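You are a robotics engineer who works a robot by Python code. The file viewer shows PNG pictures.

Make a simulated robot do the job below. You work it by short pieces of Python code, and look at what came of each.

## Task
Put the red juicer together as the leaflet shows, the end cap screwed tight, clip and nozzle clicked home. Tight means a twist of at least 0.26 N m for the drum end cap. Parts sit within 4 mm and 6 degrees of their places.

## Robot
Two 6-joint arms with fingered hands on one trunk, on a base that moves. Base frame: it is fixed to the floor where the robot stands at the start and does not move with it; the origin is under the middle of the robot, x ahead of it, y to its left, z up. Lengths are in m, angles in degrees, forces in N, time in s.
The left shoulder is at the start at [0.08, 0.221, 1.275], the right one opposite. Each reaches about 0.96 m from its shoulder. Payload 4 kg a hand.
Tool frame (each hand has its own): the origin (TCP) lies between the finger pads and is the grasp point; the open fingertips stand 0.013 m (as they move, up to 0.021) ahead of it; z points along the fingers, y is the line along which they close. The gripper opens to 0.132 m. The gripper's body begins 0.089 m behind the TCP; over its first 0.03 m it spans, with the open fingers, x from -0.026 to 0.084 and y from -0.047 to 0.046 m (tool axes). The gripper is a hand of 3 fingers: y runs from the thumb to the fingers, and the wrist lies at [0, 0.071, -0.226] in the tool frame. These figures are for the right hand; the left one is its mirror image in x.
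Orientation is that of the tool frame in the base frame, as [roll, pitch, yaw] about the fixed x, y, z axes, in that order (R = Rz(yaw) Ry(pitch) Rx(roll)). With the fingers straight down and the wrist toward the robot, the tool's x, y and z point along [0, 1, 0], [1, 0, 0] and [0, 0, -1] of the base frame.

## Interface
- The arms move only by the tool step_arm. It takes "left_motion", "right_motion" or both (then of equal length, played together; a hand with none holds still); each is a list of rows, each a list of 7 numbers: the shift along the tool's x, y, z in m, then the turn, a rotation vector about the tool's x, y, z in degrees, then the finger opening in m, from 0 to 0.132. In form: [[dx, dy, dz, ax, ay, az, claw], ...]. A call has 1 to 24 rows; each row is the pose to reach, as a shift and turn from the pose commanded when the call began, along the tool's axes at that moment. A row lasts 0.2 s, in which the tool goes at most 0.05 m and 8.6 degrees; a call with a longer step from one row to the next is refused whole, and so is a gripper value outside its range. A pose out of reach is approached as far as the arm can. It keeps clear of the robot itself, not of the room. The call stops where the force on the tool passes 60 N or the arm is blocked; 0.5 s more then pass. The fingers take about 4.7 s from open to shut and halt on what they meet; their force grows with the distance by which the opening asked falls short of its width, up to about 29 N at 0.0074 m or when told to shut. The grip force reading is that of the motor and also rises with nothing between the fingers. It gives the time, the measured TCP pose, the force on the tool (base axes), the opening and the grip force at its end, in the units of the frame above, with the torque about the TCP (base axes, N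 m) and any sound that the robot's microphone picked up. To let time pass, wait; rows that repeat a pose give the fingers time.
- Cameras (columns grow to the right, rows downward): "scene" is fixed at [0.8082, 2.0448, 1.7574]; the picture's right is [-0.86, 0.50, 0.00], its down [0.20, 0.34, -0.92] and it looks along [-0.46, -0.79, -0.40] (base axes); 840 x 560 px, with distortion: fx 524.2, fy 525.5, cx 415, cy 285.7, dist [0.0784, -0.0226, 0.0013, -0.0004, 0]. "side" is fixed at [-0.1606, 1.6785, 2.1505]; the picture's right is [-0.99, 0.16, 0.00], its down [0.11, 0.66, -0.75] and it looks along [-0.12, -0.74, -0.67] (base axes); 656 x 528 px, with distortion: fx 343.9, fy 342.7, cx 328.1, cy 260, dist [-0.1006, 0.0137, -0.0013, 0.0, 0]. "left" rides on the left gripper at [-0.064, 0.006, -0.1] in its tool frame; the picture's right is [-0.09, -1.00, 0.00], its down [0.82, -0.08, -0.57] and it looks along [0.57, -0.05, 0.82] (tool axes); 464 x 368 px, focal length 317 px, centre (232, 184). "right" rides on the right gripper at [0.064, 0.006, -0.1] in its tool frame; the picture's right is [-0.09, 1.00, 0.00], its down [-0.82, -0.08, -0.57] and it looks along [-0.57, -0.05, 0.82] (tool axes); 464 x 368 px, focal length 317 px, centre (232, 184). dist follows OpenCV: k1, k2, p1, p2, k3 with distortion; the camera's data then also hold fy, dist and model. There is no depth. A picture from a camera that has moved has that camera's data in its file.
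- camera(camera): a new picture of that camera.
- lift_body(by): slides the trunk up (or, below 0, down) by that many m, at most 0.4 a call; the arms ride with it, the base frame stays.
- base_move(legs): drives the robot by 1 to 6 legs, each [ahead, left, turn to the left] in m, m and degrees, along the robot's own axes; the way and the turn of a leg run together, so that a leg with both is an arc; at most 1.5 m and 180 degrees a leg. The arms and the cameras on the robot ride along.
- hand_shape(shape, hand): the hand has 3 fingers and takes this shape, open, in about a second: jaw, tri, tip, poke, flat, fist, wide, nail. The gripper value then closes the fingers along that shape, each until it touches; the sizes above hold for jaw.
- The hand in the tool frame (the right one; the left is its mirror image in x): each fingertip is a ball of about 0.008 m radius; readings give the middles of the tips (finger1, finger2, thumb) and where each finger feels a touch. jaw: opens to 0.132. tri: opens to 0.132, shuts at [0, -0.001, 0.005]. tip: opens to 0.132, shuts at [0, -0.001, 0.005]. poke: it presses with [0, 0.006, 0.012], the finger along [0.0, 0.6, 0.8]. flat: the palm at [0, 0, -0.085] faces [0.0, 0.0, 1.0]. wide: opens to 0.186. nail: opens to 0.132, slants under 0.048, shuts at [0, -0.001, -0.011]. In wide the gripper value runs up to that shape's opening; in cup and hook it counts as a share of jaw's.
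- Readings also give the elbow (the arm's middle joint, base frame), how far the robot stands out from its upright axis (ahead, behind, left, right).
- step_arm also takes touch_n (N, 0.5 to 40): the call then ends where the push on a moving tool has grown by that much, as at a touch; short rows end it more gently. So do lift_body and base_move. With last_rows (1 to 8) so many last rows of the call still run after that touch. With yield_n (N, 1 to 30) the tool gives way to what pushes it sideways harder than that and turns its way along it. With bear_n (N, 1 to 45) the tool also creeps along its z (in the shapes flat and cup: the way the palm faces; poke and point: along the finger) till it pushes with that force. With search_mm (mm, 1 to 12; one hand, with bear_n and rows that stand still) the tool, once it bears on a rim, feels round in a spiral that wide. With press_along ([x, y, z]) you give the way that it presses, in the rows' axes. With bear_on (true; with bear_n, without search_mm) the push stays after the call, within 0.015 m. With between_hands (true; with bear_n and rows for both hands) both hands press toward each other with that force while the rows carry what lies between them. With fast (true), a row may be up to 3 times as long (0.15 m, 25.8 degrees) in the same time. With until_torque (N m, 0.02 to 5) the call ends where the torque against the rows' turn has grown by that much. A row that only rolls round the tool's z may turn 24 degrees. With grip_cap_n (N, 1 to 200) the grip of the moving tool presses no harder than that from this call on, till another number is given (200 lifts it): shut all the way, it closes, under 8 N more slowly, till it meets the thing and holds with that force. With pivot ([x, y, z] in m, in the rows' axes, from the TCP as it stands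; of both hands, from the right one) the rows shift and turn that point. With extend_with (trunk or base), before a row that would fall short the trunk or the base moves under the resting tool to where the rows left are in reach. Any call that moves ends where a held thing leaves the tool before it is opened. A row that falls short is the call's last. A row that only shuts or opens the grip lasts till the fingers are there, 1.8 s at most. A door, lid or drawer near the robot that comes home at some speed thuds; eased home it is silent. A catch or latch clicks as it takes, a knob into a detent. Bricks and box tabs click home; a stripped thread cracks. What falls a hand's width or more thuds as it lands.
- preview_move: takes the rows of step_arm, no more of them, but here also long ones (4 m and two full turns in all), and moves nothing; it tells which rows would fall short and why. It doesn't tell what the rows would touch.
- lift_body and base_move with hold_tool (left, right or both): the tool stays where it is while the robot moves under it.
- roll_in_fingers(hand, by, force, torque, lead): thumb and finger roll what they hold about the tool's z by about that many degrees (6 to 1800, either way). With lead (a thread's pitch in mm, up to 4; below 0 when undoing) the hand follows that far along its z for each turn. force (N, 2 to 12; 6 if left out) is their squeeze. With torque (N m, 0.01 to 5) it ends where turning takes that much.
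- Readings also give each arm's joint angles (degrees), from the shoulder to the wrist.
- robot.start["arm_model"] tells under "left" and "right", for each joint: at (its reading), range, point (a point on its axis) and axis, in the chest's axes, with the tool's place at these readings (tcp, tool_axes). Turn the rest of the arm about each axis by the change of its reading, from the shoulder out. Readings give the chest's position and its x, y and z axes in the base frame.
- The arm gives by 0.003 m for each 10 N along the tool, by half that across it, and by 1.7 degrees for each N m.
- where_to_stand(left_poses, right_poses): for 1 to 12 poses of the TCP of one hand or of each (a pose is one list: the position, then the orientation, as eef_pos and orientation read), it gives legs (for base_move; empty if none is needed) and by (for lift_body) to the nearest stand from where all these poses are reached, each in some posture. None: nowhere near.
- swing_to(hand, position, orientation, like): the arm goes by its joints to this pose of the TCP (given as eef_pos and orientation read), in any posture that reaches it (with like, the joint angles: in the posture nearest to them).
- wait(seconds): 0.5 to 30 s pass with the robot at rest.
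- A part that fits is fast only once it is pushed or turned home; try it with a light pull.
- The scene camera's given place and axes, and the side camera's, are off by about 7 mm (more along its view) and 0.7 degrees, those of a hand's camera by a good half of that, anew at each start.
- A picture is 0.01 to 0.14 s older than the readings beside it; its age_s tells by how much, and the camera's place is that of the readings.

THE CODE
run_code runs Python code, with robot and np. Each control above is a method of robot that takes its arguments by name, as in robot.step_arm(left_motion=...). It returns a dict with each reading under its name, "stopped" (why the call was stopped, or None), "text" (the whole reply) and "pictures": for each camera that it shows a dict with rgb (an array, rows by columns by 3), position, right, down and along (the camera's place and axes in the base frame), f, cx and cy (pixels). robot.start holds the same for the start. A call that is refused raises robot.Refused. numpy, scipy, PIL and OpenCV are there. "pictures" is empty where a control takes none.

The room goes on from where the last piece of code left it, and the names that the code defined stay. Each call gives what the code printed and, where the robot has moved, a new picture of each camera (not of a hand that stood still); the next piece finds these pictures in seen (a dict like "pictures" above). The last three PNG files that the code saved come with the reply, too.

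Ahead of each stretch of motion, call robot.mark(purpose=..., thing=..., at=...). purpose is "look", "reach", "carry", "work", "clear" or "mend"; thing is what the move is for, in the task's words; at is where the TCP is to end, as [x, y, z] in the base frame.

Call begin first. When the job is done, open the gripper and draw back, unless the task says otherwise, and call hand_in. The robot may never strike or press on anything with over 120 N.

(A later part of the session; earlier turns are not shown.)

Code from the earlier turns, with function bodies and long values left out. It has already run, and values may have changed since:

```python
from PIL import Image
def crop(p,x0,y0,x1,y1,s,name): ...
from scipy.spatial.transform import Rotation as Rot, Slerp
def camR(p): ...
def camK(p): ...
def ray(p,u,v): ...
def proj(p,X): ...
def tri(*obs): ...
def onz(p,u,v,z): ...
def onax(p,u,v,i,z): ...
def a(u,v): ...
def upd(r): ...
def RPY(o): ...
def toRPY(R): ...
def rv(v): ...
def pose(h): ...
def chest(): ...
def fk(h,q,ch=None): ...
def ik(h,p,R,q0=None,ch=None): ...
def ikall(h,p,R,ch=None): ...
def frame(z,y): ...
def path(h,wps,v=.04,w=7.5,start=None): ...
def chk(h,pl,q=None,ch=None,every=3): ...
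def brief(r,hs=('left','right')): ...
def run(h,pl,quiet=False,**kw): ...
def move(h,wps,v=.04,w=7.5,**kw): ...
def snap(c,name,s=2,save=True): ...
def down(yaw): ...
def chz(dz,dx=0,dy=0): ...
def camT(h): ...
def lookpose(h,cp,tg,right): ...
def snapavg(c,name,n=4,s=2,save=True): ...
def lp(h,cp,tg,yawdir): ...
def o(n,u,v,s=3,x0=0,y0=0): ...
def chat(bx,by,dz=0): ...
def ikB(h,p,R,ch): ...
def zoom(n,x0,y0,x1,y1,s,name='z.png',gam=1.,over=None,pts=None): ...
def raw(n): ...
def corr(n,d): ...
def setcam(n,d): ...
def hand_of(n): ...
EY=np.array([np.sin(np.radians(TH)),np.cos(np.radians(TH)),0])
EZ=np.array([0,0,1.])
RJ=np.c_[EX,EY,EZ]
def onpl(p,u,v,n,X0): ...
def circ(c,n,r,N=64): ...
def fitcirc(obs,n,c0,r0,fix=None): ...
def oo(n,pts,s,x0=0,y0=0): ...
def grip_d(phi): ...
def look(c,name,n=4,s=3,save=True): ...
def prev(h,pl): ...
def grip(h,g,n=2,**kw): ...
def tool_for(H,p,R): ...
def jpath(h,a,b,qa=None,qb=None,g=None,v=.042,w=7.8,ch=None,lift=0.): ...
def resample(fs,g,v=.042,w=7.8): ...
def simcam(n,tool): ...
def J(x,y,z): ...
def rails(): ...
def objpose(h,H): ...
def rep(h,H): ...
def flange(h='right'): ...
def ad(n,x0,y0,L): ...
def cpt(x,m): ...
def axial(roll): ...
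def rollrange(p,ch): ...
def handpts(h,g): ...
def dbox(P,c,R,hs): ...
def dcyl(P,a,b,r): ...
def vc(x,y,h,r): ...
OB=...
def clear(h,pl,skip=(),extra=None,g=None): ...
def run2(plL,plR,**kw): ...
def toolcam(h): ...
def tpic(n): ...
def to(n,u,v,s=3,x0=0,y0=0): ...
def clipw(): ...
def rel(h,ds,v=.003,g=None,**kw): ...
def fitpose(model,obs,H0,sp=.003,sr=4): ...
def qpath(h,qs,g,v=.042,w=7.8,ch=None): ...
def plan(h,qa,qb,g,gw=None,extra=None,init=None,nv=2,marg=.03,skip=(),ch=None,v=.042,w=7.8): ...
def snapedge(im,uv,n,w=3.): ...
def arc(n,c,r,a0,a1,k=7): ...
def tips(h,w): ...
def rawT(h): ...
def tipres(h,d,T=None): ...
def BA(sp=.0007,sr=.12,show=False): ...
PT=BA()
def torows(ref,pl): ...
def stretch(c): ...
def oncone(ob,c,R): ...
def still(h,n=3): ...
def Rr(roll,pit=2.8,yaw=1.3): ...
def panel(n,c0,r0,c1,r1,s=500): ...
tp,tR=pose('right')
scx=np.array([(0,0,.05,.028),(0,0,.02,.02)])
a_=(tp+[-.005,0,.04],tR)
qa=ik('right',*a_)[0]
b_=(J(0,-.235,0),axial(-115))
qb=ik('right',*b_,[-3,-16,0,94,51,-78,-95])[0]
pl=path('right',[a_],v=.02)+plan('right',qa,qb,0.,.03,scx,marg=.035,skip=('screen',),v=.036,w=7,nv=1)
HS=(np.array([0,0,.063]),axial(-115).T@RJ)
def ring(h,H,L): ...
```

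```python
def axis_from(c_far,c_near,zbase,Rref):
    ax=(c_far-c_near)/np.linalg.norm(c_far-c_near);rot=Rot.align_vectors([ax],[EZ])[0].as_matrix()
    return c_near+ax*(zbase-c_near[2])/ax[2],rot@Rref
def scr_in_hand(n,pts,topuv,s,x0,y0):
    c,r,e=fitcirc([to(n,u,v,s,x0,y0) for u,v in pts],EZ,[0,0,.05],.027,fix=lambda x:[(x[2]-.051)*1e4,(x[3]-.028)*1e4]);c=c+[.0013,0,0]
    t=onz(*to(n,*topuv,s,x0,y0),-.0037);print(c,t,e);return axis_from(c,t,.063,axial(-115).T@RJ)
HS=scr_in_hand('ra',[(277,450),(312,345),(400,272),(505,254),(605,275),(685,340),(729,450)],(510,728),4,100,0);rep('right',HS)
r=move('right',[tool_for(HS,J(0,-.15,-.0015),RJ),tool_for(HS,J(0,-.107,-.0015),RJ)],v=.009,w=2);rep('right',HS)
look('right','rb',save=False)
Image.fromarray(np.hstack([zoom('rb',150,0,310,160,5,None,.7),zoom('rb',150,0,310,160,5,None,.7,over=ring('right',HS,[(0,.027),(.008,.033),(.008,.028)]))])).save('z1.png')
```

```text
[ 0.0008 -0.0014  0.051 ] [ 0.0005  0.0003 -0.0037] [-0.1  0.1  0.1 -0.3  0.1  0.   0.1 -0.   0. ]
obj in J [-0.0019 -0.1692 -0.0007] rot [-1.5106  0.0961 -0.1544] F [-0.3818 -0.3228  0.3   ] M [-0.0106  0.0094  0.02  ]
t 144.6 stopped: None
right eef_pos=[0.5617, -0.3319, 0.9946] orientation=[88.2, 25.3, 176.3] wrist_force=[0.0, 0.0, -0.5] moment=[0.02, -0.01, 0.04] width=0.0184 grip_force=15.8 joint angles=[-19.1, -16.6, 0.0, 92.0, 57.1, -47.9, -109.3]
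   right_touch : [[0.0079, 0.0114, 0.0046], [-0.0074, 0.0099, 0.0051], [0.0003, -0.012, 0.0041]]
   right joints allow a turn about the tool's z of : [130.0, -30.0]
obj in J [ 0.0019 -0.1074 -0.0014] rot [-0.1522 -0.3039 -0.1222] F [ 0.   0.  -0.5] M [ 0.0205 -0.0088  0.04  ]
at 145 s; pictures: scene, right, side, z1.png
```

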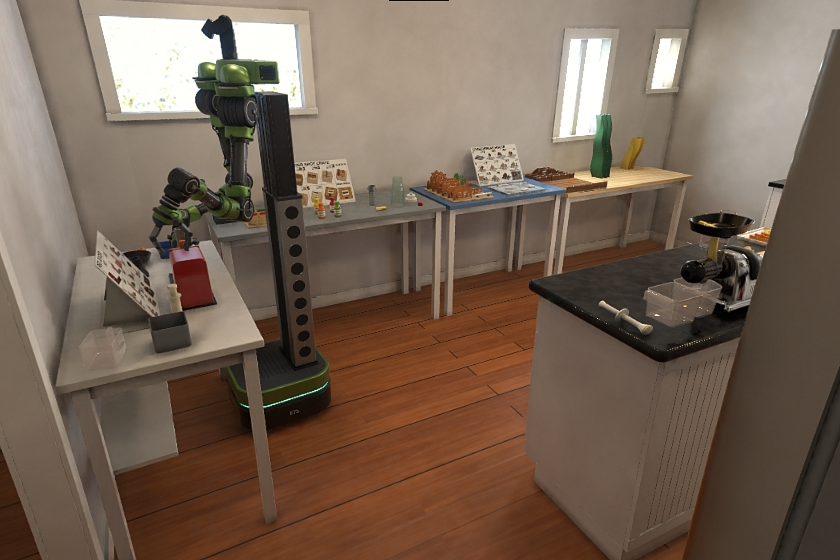

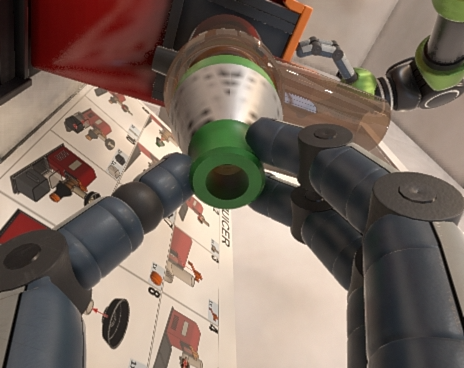

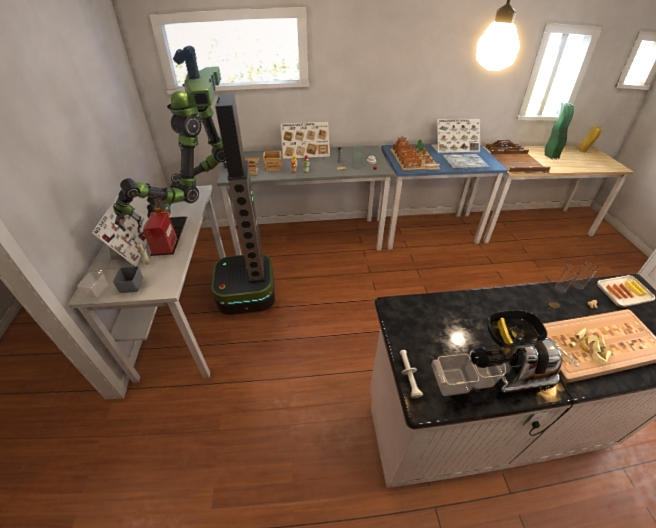

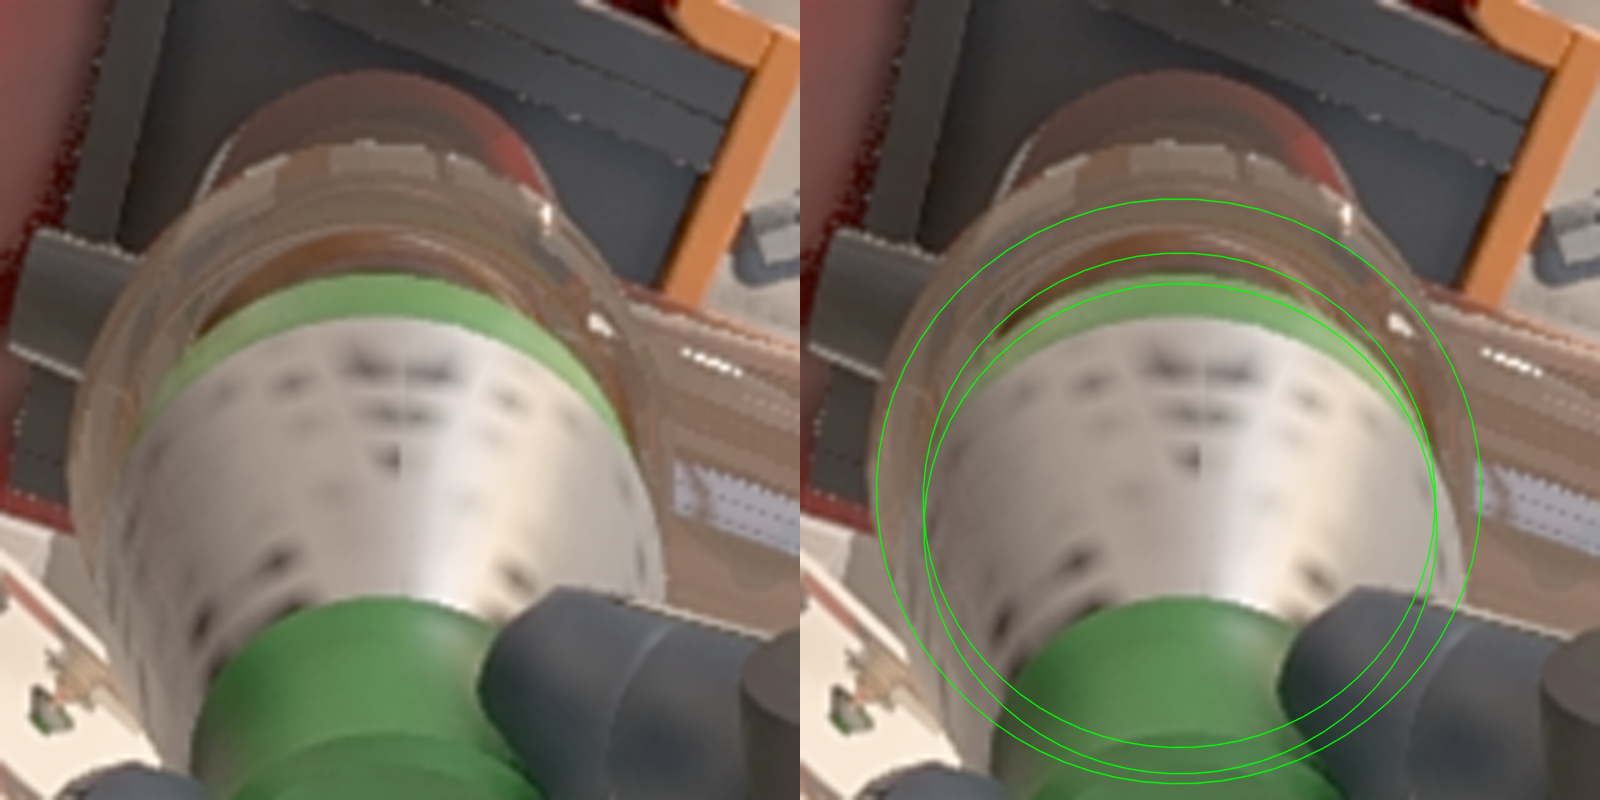

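```python
r=rel('right',[(-.0011,.003,-.001),(-.0011,.024,-.001)],v=.0015,touch_n=3);rep('right',HS)
look('right','rc',save=False)
Image.fromarray(np.hstack([zoom('rc',150,0,310,220,5,None,.7),zoom('rc',150,0,310,220,5,None,.7,over=ring('right',HS,[(0,.028),(-.012,.028),(-.067,.0075)]))])).save('z1.png')
```

```text
t 148.4 stopped: None
right eef_pos=[0.5608, -0.3093, 0.9914] orientation=[88.2, 25.1, 176.2] wrist_force=[0.8, 0.2, -0.4] moment=[-0.01, -0.02, -0.03] width=0.0184 grip_force=15.9 joint angles=[-23.9, -15.3, 0.0, 90.8, 55.8, -44.0, -105.7]
   right_touch : [[0.0083, 0.0117, 0.0055], [-0.008, 0.0102, 0.0048], [0.0001, -0.0116, 0.0039]]
   right joints allow a turn about the tool's z of : [310.0, -30.0]
obj in J [-0.0002 -0.0849 -0.0046] rot [-0.1512 -0.1038 -0.2219] F [ 0.787   0.2463 -0.4   ] M [-0.0088 -0.0205 -0.03  ]
at 148 s; pictures: scene, right, side, z1.png
```

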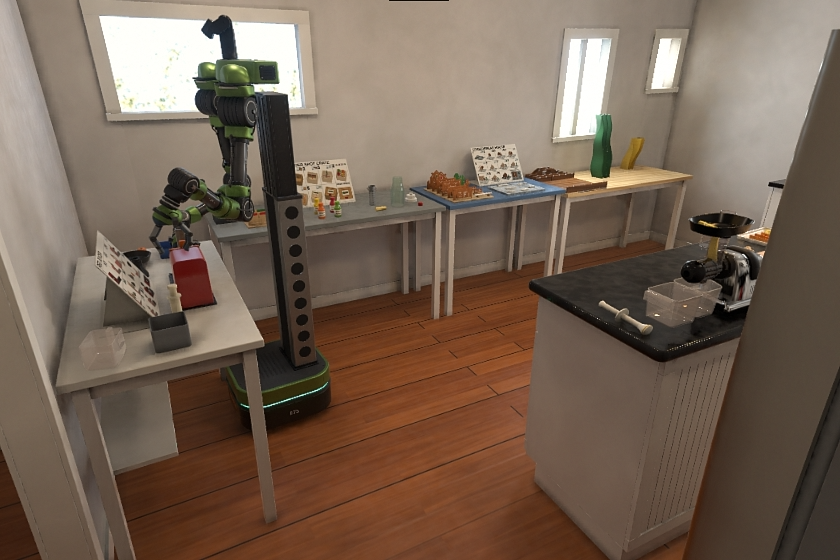

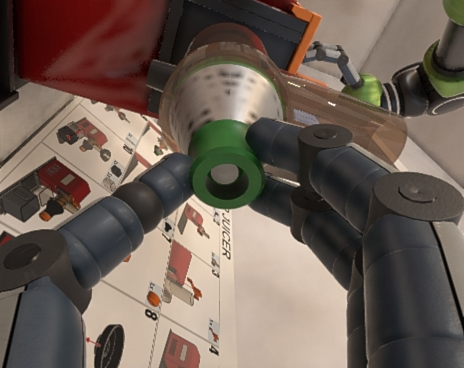

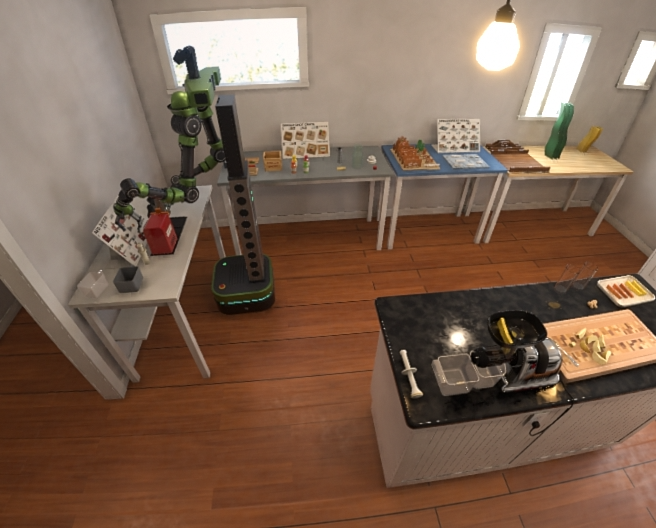

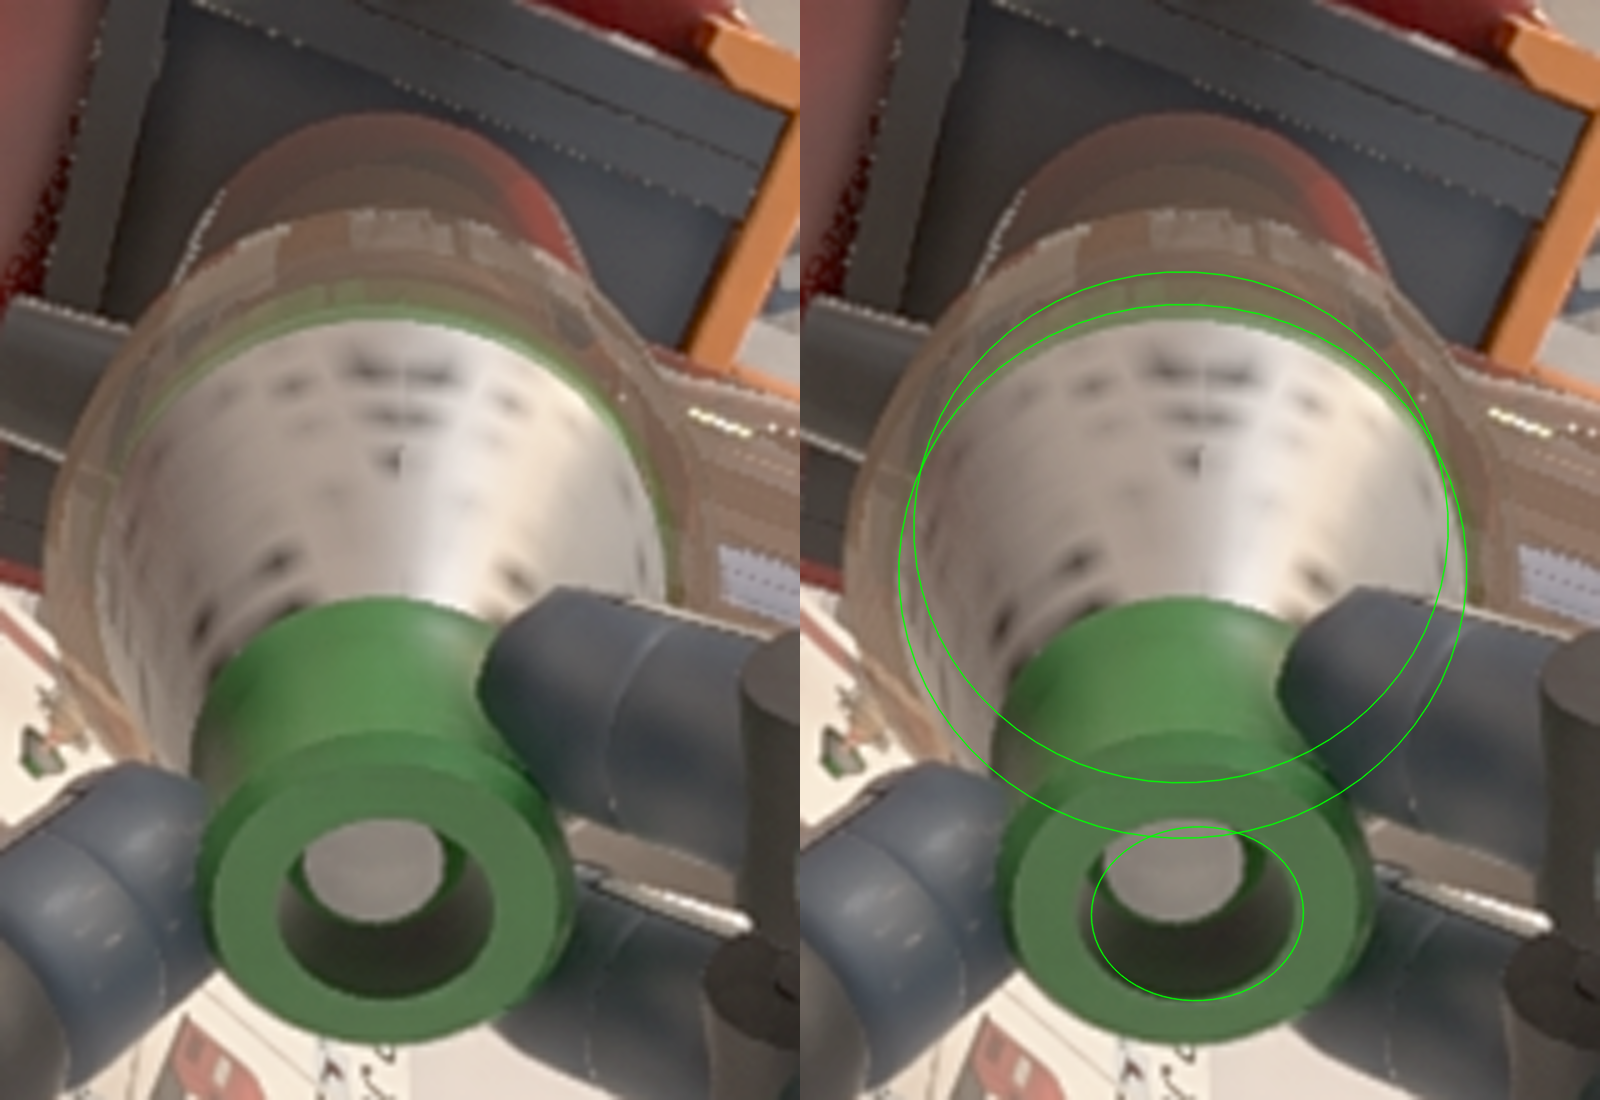

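```python
robot.mark(purpose='work',thing='screen',at=J(0,-.148,0).tolist())
r=rel('right',[(0,.008,0.0005)],v=.001,touch_n=5);rep('right',HS)
look('right','rd',save=False)
zoom('rd',150,0,310,220,5,'z1.png',.7);
```

```text
t 150.6 stopped: stopped in row 9 (right hand): the force on the tool changed by as much as was asked; the commanded pose now lies on the row's line, as far along as the tool got
right eef_pos=[0.5619, -0.3062, 0.9937] orientation=[88.2, 25.2, 176.3] wrist_force=[0.3, -3.4, -0.9] moment=[-0.01, -0.03, 0.02] width=0.0185 grip_force=15.4 joint angles=[-24.6, -15.1, 0.0, 90.7, 55.5, -43.5, -105.0]
   right_touch : [[0.0082, 0.0122, 0.0052], [-0.0084, 0.0095, 0.0046], [0.0002, -0.0116, 0.0042]]
   right joints allow a turn about the tool's z of : [310.0, -30.0]
   stopped in row 9 (right hand) : the force on the tool changed by as much as was asked; the commanded pose now lies on the row's line, as far along as the tool got
obj in J [ 0.0006 -0.0817 -0.0023] rot [-0.1517 -0.2039 -0.1221] F [ 0.4975 -3.3768 -0.9   ] M [-0.0082 -0.0305  0.02  ]
at 151 s; pictures: scene, right, side, z1.png
```

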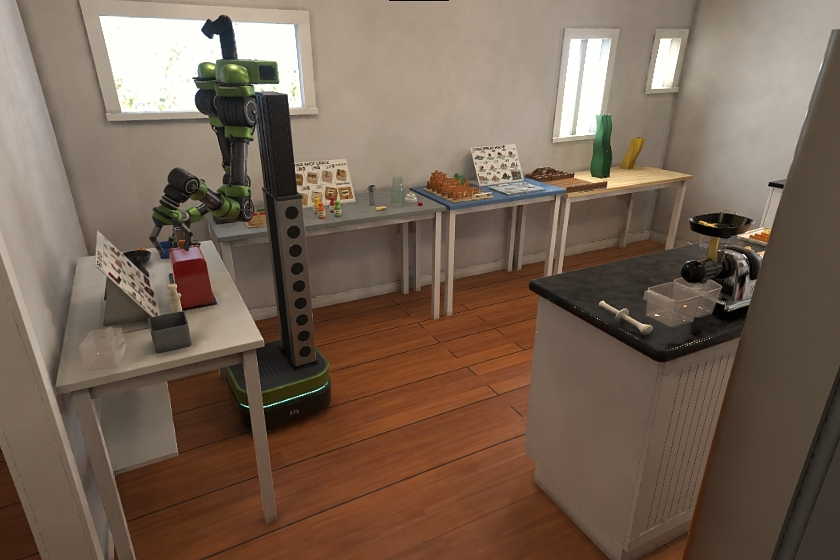

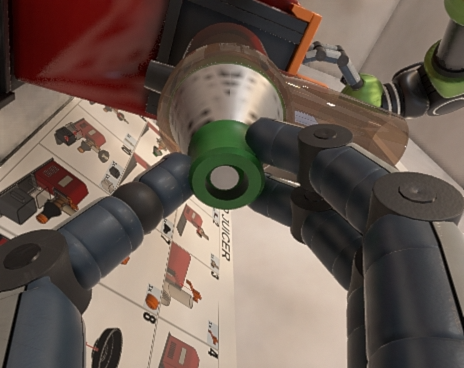

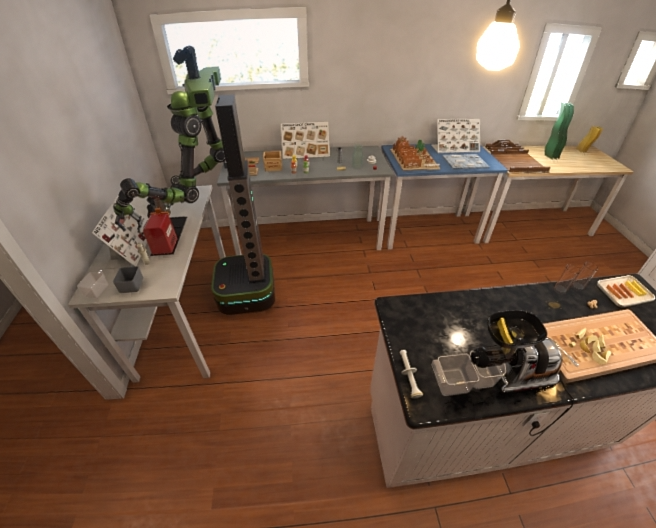

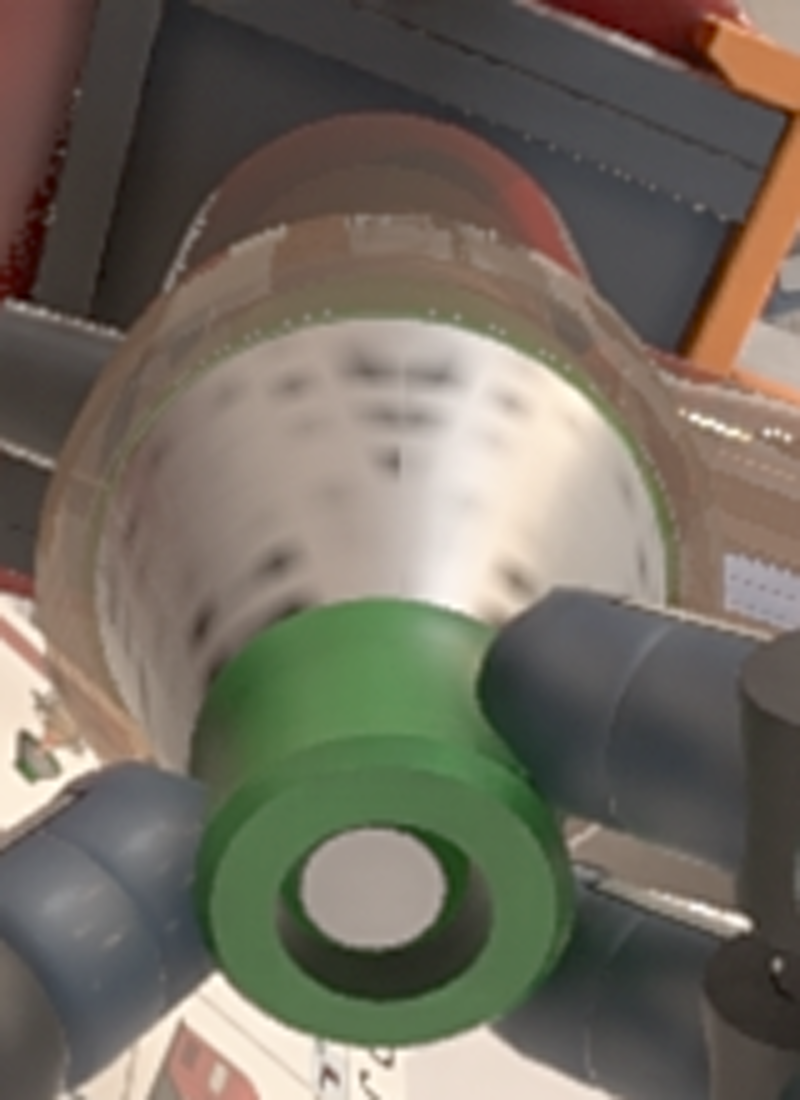

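```python
OB['screen']=lambda P:np.minimum(dcyl(P,J(0,-.1,0),J(0,-.15,0),.014),dcyl(P,J(0,-.1,0),J(0,-.12,0),.025))
for dz in(0,-.05):
    ch=chz(dz);q=np.array([-27,-18,0,89,86,-22,-159.]);print('dz',dz)
    for a_ in range(-150,211,10):
        q,e=ik('right',J(0,-.155,0),axial(a_),q,ch)
        if a_%30==0 or e>1: pts=fk('right',q,ch)[2];print(a_,q.round(0),round(e,1),pts[3].round(2),pts[5].round(3))
for a_ in(-130,-140,-150): print(a_,[ikB('right',J(0,y,0),axial(a_),chest()) for y in(-.24,-.17)])
print(PT['captop'])
```

```text
dz 0
-150 [ -27.  -18.    0.   90.   86.  -23. -160.] 0.0 [ 0.21 -0.68  1.18] [ 0.486 -0.538  1.031]
-120 [ -24.  -17.    0.   93.   54.  -41. -108.] 0.0 [ 0.22 -0.67  1.18] [ 0.512 -0.539  1.057]
-90 [-21. -13.   0.  91.  51. -65. -83.] 0.0 [ 0.24 -0.66  1.17] [ 0.547 -0.542  1.067]
-60 [-18.  -7.   0.  85.  57. -84. -64.] 0.0 [ 0.27 -0.64  1.17] [ 0.582 -0.544  1.057]
-30 [-16.  -2.   0.  74.  67. -99. -46.] 0.0 [ 0.31 -0.63  1.17] [ 0.608 -0.545  1.031]
0 [ -16.    2.    0.   63.   81. -109.  -26.] 0.0 [ 0.33 -0.63  1.17] [ 0.618 -0.546  0.996]
30 [ -16.    5.    0.   52.   98. -113.   -4.] 0.0 [ 0.35 -0.62  1.18] [ 0.608 -0.545  0.96 ]
60 [ -18.    5.    0.   47.  117. -111.   21.] 0.0 [ 0.35 -0.62  1.18] [ 0.582 -0.544  0.935]
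90 [ -21.    1.    0.   50.  135. -100.   46.] 0.0 [ 0.32 -0.63  1.17] [ 0.547 -0.542  0.925]
120 [-24.  -6.   0.  59. 147. -80.  69.] 0.0 [ 0.28 -0.64  1.17] [ 0.512 -0.54   0.935]
150 [-27. -12.   0.  71. 152. -55.  91.] 0.0 [ 0.24 -0.66  1.17] [ 0.486 -0.538  0.961]
180 [-28. -17.   0.  82. 141. -31. 124.] 0.0 [ 0.22 -0.68  1.18] [ 0.477 -0.537  0.996]
210 [-30. -18.   0.  85. 115. -19. 172.] 18.2 [ 0.21 -0.68  1.18] [ 0.471 -0.533  1.009]
dz -0.05
-150 [ -27.  -21.    0.  100.   68.  -24. -140.] 0.0 [ 0.19 -0.69  1.13] [ 0.486 -0.538  1.031]
-120 [-24. -19.   0. 103.  47. -47. -99.] 0.0 [ 0.2  -0.68  1.13] [ 0.512 -0.539  1.057]
-90 [-21. -14.   0. 101.  48. -70. -77.] 0.0 [ 0.23 -0.66  1.12] [ 0.547 -0.542  1.067]
-60 [-18.  -9.   0.  95.  56. -89. -57.] 0.0 [ 0.26 -0.65  1.12] [ 0.582 -0.544  1.057]
-30 [ -16.   -5.    0.   86.   69. -102.  -37.] 0.0 [ 0.29 -0.64  1.12] [ 0.608 -0.545  1.031]
0 [ -16.   -1.    0.   77.   84. -110.  -16.] 0.0 [ 0.31 -0.63  1.12] [ 0.618 -0.546  0.996]
30 [ -16.   -0.    0.   69.  103. -111.    8.] 0.0 [ 0.32 -0.63  1.12] [ 0.608 -0.545  0.96 ]
60 [ -18.   -2.    0.   66.  121. -105.   32.] 0.0 [ 0.31 -0.63  1.12] [ 0.582 -0.544  0.935]
90 [-21.  -6.   0.  68. 136. -92.  54.] 0.0 [ 0.28 -0.64  1.12] [ 0.547 -0.542  0.925]
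120 [-24. -12.   0.  75. 146. -71.  75.] 0.0 [ 0.25 -0.66  1.12] [ 0.512 -0.54   0.935]
150 [-27. -17.   0.  85. 148. -47.  97.] 0.0 [ 0.22 -0.67  1.13] [ 0.486 -0.538  0.961]
180 [-28. -21.   0.  94. 130. -25. 137.] 0.0 [ 0.2  -0.69  1.13] [ 0.477 -0.537  0.996]
200 [-29. -21.   0.  96. 109. -18. 172.] 12.9 [ 0.19 -0.69  1.13] [ 0.471 -0.535  1.003]
210 [-33. -22.   0.  95. 118. -13. 172.] 30.8 [ 0.19 -0.7   1.13] [ 0.458 -0.528  0.995]
-130 [[[-5, -21, 0, 95, 65, -51, -135]], [[-22, -19, 0, 93, 61, -36, -123]]]
-140 [[[-5, -22, 0, 94, 73, -46, -149]], [[-23, -19, 0, 92, 71, -30, -139]]]
-150 [[[-5, -22, 0, 92, 84, -43, -166]], [[-23, -19, 0, 90, 86, -26, -161]]]
[ 0.7358 -0.471   0.9267]
at 151 s; pictures: none, as the robot has not moved
```

```python
tp,tR=pose('right')
robot.mark(purpose='clear',thing='screen',at=(tp-.05*EY).tolist())
grip('right',.05,1,grip_cap_n=200)
a_=(tp-.05*EY,tR);move('right',[a_],v=.025);look('right','re',3,save=False)
Rcap=down(250);CAP=np.array([.7356,-.4708,.9267])
robot.mark(purpose='reach',thing='drum end cap',at=[.7356,-.4708,.91])
qa=ik('right',*pose('right'))[0];qb=ik('right',CAP+.045*EZ,Rcap,[-28,12,0,75,-37,-70,-120])[0]
pl=plan('right',qa,qb,.054,marg=.03,nv=1,v=.036,w=7)
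run('right',pl);look('right','rf',save=False)
zoom('re',100,0,364,240,3,'z1.png',.7)
zoom('rf',100,0,364,260,4,'z2.png',.55,over=[circ(CAP,EZ,.010),circ([*CAP[:2],.841],EZ,.0375)]);
```

```text
t 151.8 stopped: None
right eef_pos=[0.5628, -0.3052, 0.9936] orientation=[88.2, 25.2, 176.3] wrist_force=[0.4, -1.5, -0.8] moment=[-0.02, 0.01, -0.01] width=0.0496 grip_force=0.0 joint angles=[-24.8, -15.1, 0.0, 90.7, 55.4, -43.4, -104.8]
   left_mean force : [0.09, -0.17, 0.07]
   right_mean force : [0.02, -1.23, -0.41]
   right joints allow a turn about the tool's z of : [310.0, -30.0]
[[0.0116, 0.0323, 0.0046], [-0.0126, 0.0318, 0.004], [-0.0001, -0.0348, 0.0043]]
t 153.0 stopped: None
right eef_pos=[0.557, -0.3541, 0.9933] orientation=[88.2, 25.2, 176.2] wrist_force=[-1.1, 0.7, 0.5] moment=[0.01, -0.01, -0.03] width=0.0496 grip_force=0.1 joint angles=[-14.3, -18.3, 0.0, 93.3, 58.3, -51.5, -113.0]
   right joints allow a turn about the tool's z of : [110.0, -30.0]
right 15 rows; clearance {'cap': (0.028, 13), 'screen': (0.029, 1), 'auger': (0.031, 1)}
[[ -15.  -18.    0.   93.   58.  -51. -113.]
 [ -16.   -3.    0.  101.   12.  -63. -123.]
 [ -27.    8.    0.   91.  -29.  -72. -131.]]
[[0.57, -0.35, 1.0], [0.61, -0.36, 1.0], [0.66, -0.39, 1.0], [0.7, -0.42, 0.99], [0.72, -0.45, 0.97]]
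t 156.4 stopped: None
right eef_pos=[0.7375, -0.4731, 0.9717] orientation=[179.6, -0.1, -110.1] wrist_force=[0.5, 0.4, -0.2] moment=[0.01, -0.03, -0.03] width=0.0536 grip_force=0.1 joint angles=[-26.2, 7.8, 0.0, 91.9, -29.0, -72.1, -131.5]
   right joints allow a turn about the tool's z of : [70.0, -30.0]
at 156 s; pictures: scene, right, side, z1.png, z2.png
```

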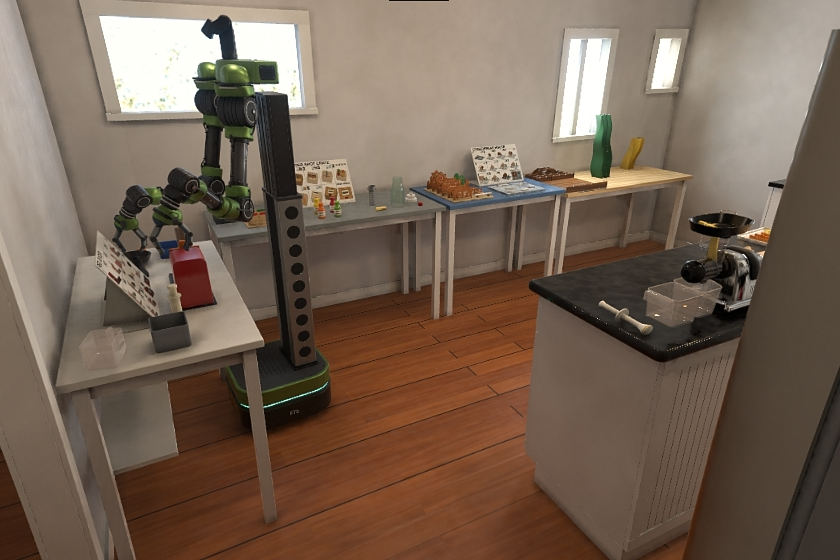

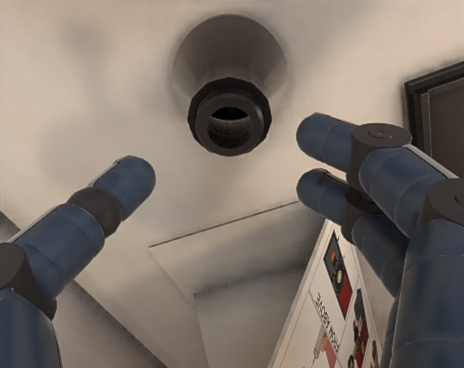

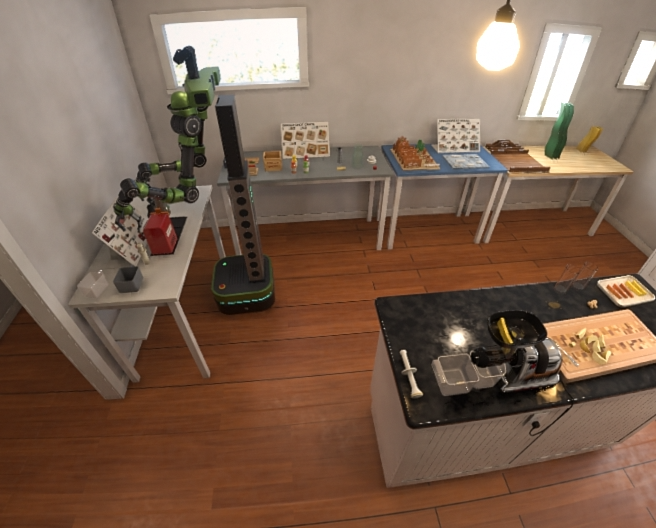

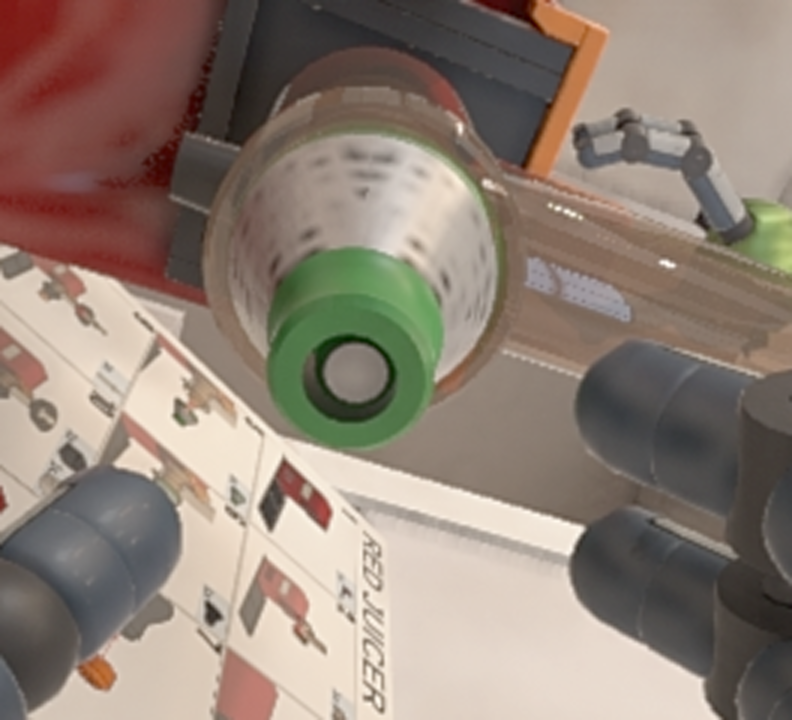

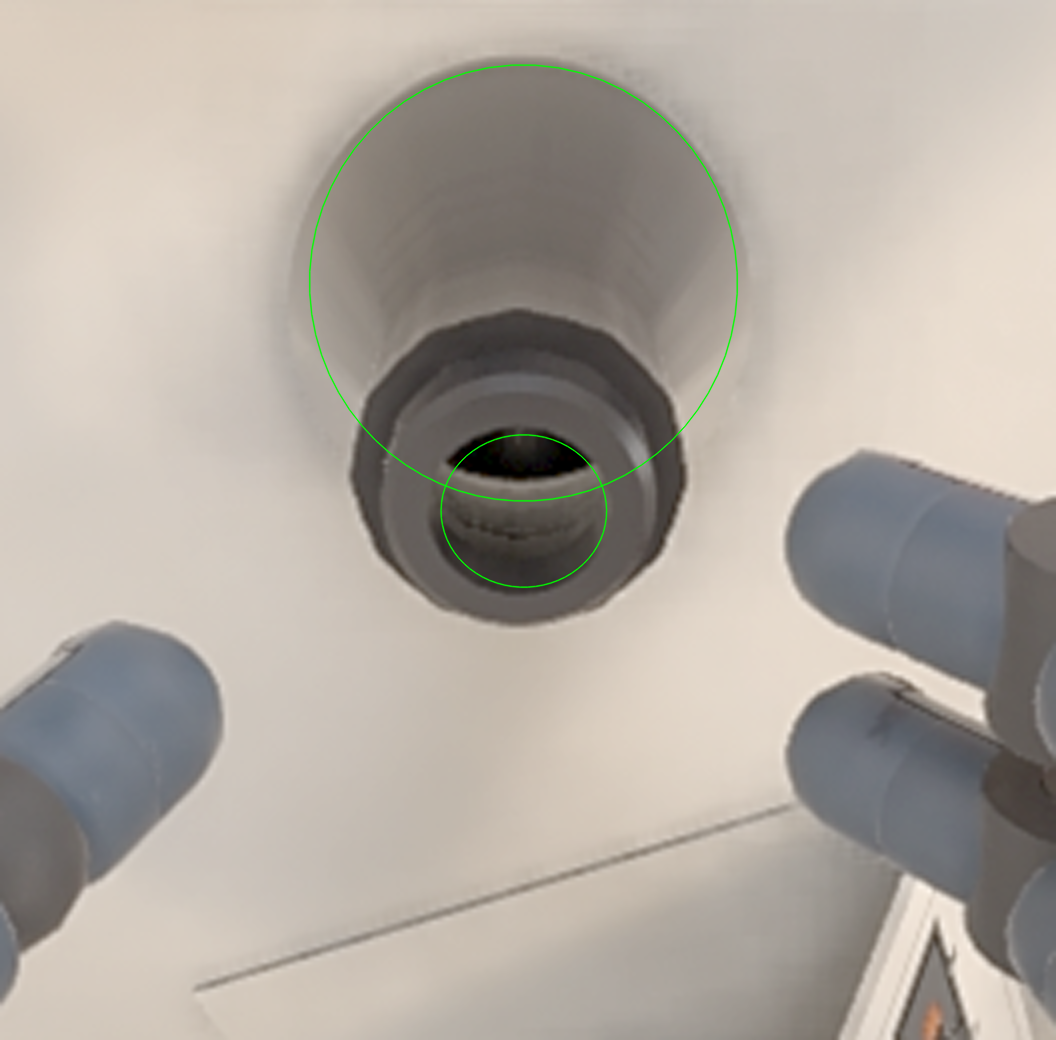

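```python
cw=[circ([*CAP[:2],z],EZ,r) for z,r in[(.841,.0375),(.857,.0375),(.892,.021),(.917,.021),(.9267,.016)]]
Image.fromarray(np.hstack([zoom('rC',300,200,380,290,8,None,.5,over=cw),zoom('rD',75,195,155,285,8,None,.5,over=cw)])).save('z1.png')
tp,tR=pose('right');print(onz(*to('rf',519,509,4,100,0),tp[2]-.9267),onz(*o('rf',519,509,4,100,0),.9267))
```

```text
[-0.0011  0.0006  0.045 ] [ 0.7358 -0.4715  0.9267]
at 156 s; pictures: z1.png
```

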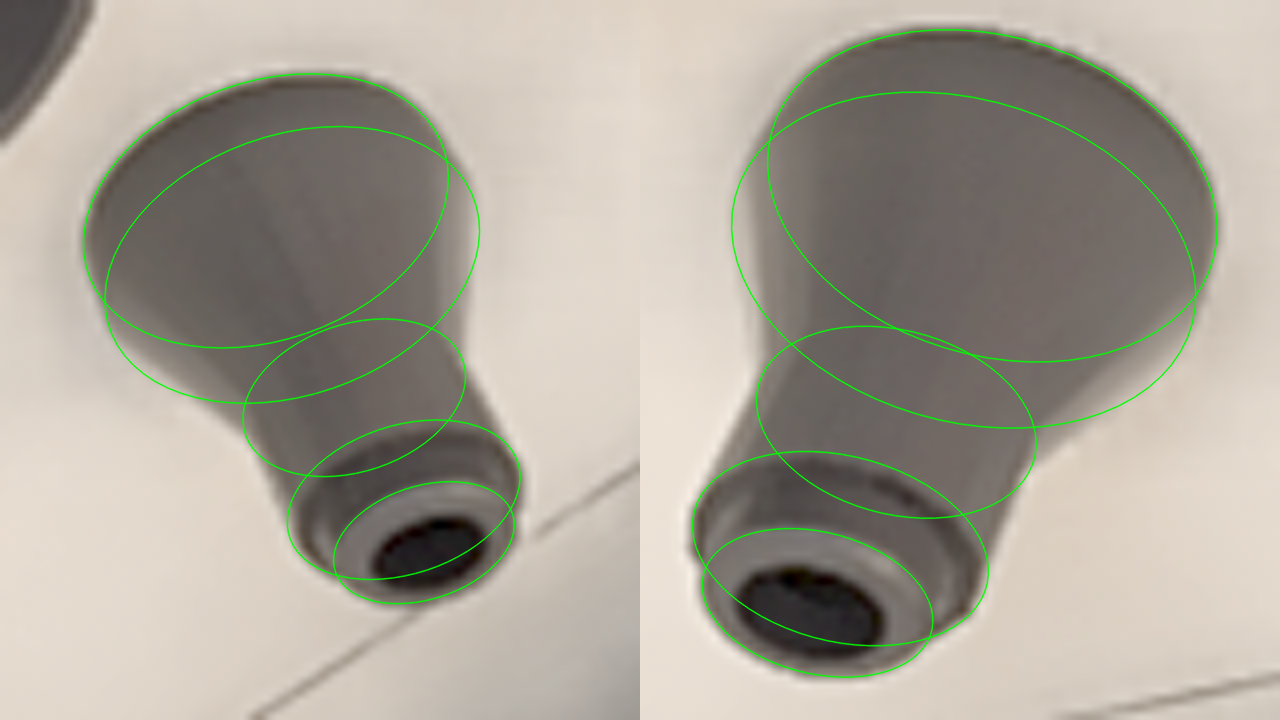

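```python
Vx=np.array([onz(*to('rf',u,v,4,100,0),tp[2]-.918) for u,v in[(520,310),(607,333),(668,395),(688,478),(350,476),(368,398),(432,334)]])-[-.0011,.0006,0]
an=np.degrees(np.arctan2(Vx[:,1],Vx[:,0]));ph=np.degrees(np.angle(np.exp(1j*np.radians(an)*12).mean()))/12;print(an,ph)
turn=ph+15 if ph<0 else ph-15
Rg_=down(toRPY(tR)[2])@rv([0,0,turn]);Pg=tp+tR@[-.0011,.0006,.045];Pg[2]=.9095;Pg=Pg-.0006*Rg_[:,1];print(Pg,toRPY(Rg_))
move('right',[(Pg+.025*EZ,Rg_,.056),(Pg,Rg_,.056,.009)],v=.015,w=5)
look('right','rg0',2,save=False)
grip('right',0.,2)
look('right','rg',save=False)
Image.fromarray(np.hstack([zoom(n,130,10,330,270,4,None,.55) for n in('rg0','rg')])).save('z1.png')
```

```text
[  5.3613  34.2817  63.6434  94.3999 -83.577  -54.938  -24.1451] 5.003300034651581
[ 0.7376 -0.4719  0.9095] [ 180.        0.     -100.1033]
t 158.1 stopped: None
right eef_pos=[0.7377, -0.4704, 0.909] orientation=[-179.9, 0.2, -100.0] wrist_force=[0.8, -0.4, -0.3] moment=[0.04, 0.01, 0.02] width=0.0556 grip_force=0.0 joint angles=[-25.2, 6.8, 0.0, 82.8, -25.8, -57.6, -137.1]
   right joints allow a turn about the tool's z of : [120.0, -20.0]
t 159.9 stopped: None
right eef_pos=[0.737, -0.47, 0.9098] orientation=[-179.9, 0.2, -100.0] wrist_force=[-0.2, 0.5, 0.1] moment=[0.0, 0.01, 0.02] width=0.0353 grip_force=20.2 joint angles=[-25.1, 6.7, 0.0, 82.7, -25.8, -57.4, -137.1]
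   left_mean force : [-0.1, -0.14, -0.1]
   right_mean force : [-0.21, 0.16, -0.09]
   right_touch : [[0.0093, 0.0206, 0.0051], [-0.0094, 0.0198, 0.0051], [0.0005, -0.0184, 0.0031]]
   right joints allow a turn about the tool's z of : [120.0, -20.0]
[[0.0119, 0.0251, 0.0052], [-0.0115, 0.0245, 0.0053], [0.0, -0.0245, 0.0035]]
at 160 s; pictures: scene, right, side, z1.png
```

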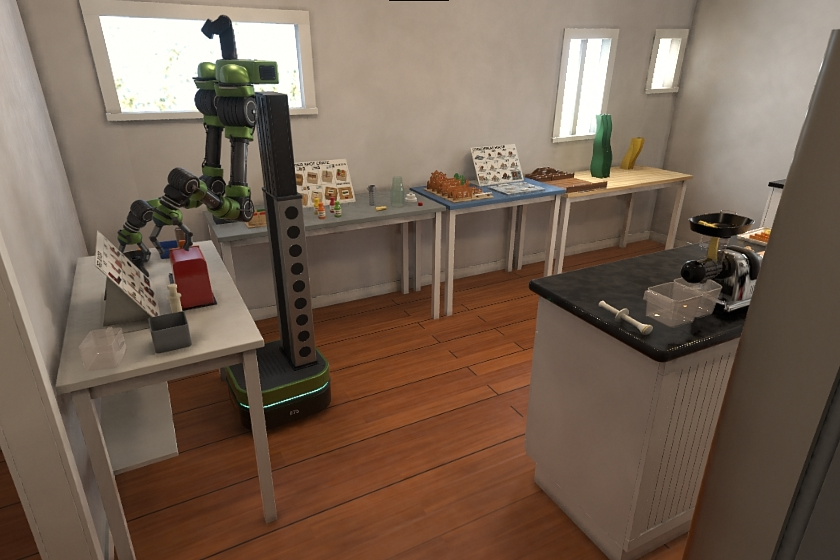

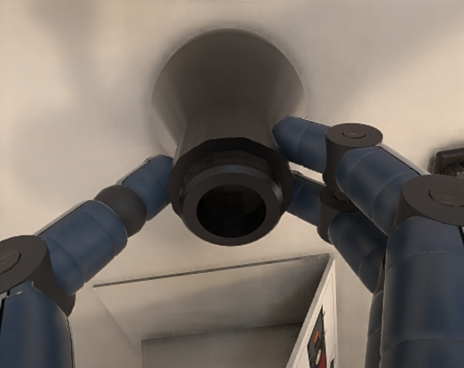

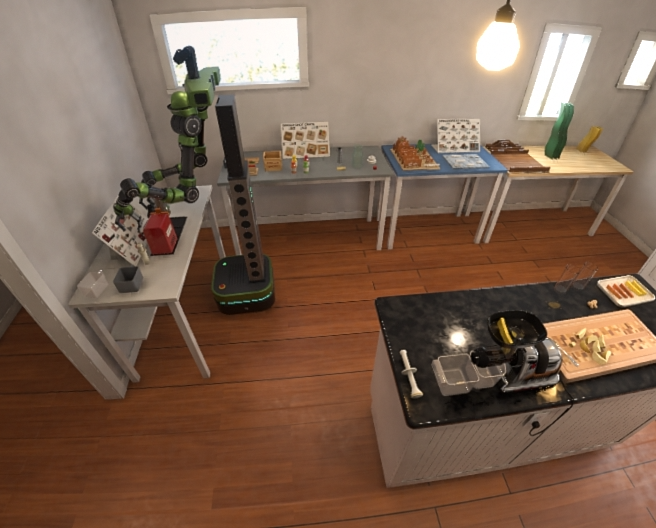

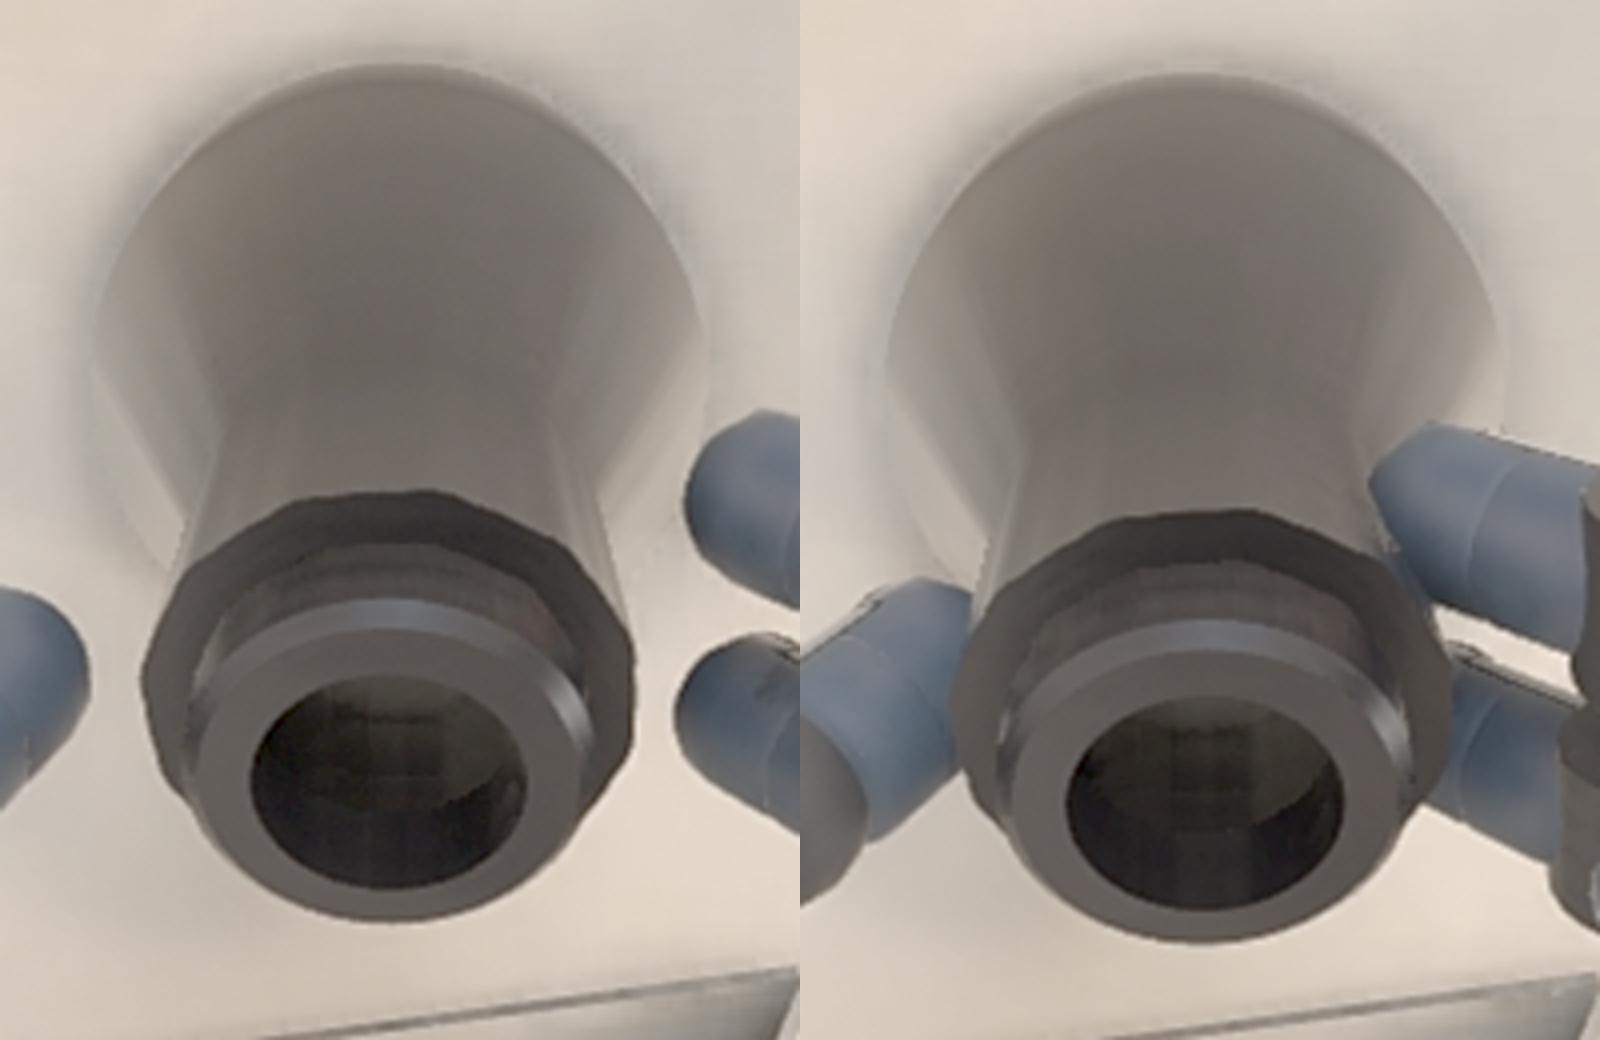

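```python
tp,tR=pose('right');cpx=np.array([(x,y,.062,.012) for x,y in[(.028,0),(-.028,0),(0,.028),(0,-.028),(.02,.02),(-.02,.02),(.02,-.02),(-.02,-.02)]]+[(0,0,.03,.028)])
a_=(tp+[0,0,.04],tR);qa=ik('right',*a_)[0];b_=(J(0,-.243,-.001),axial(-140));qb=ik('right',*b_,[-5,-22,0,94,73,-46,-149])[0]
OB.pop('cap',None)
pl=path('right',[a_],v=.02)+plan('right',qa,qb,0.,.04,cpx,marg=.03,v=.036,w=7,nv=1)
chk('right',pl);
```

```text
right 14 rows; clearance {'table': (0.03, 1), 'leaf': (0.059, 7), 'screen': (0.019, 12), 'auger': (0.021, 12)}
[[ -25.    7.    0.   89.  -24.  -64. -140.]
 [  -6.   -5.    0.   99.   23.  -54. -146.]
 [  -4.  -22.    0.   94.   73.  -47. -150.]]
[[0.73, -0.47, 0.95], [0.72, -0.48, 0.96], [0.68, -0.46, 0.97], [0.63, -0.43, 0.98], [0.57, -0.41, 0.99]]
0 [ 0.737 -0.47   0.93 ] [ -25.    7.    0.   86.  -25.  -61. -139.] err0.0 dq3 elb [ 0.36 -0.6   1.18] wr [ 0.67 -0.46  1.16]
3 [ 0.728 -0.478  0.948] [ -18.    3.    0.   93.  -10.  -60. -142.] err0.0 dq7 elb [ 0.34 -0.62  1.17] wr [ 0.66 -0.51  1.17]
6 [ 0.707 -0.475  0.961] [  -9.   -2.    0.   97.   12.  -56. -145.] err0.0 dq7 elb [ 0.3  -0.64  1.17] wr [ 0.64 -0.58  1.16]
9 [ 0.665 -0.45   0.973] [  -4.   -9.    0.   99.   33.  -52. -147.] err0.0 dq7 elb [ 0.26 -0.64  1.17] wr [ 0.6  -0.62  1.13]
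12 [ 0.609 -0.42   0.983] [  -3.  -15.    0.   97.   53.  -49. -149.] err0.0 dq7 elb [ 0.22 -0.64  1.17] wr [ 0.55 -0.62  1.09]
15 [ 0.555 -0.404  0.995] [  -4.  -22.    0.   94.   73.  -47. -150.] err0.0 dq6 elb [ 0.18 -0.65  1.18] wr [ 0.49 -0.63  1.04]
at 160 s; pictures: none, as the robot has not moved
```

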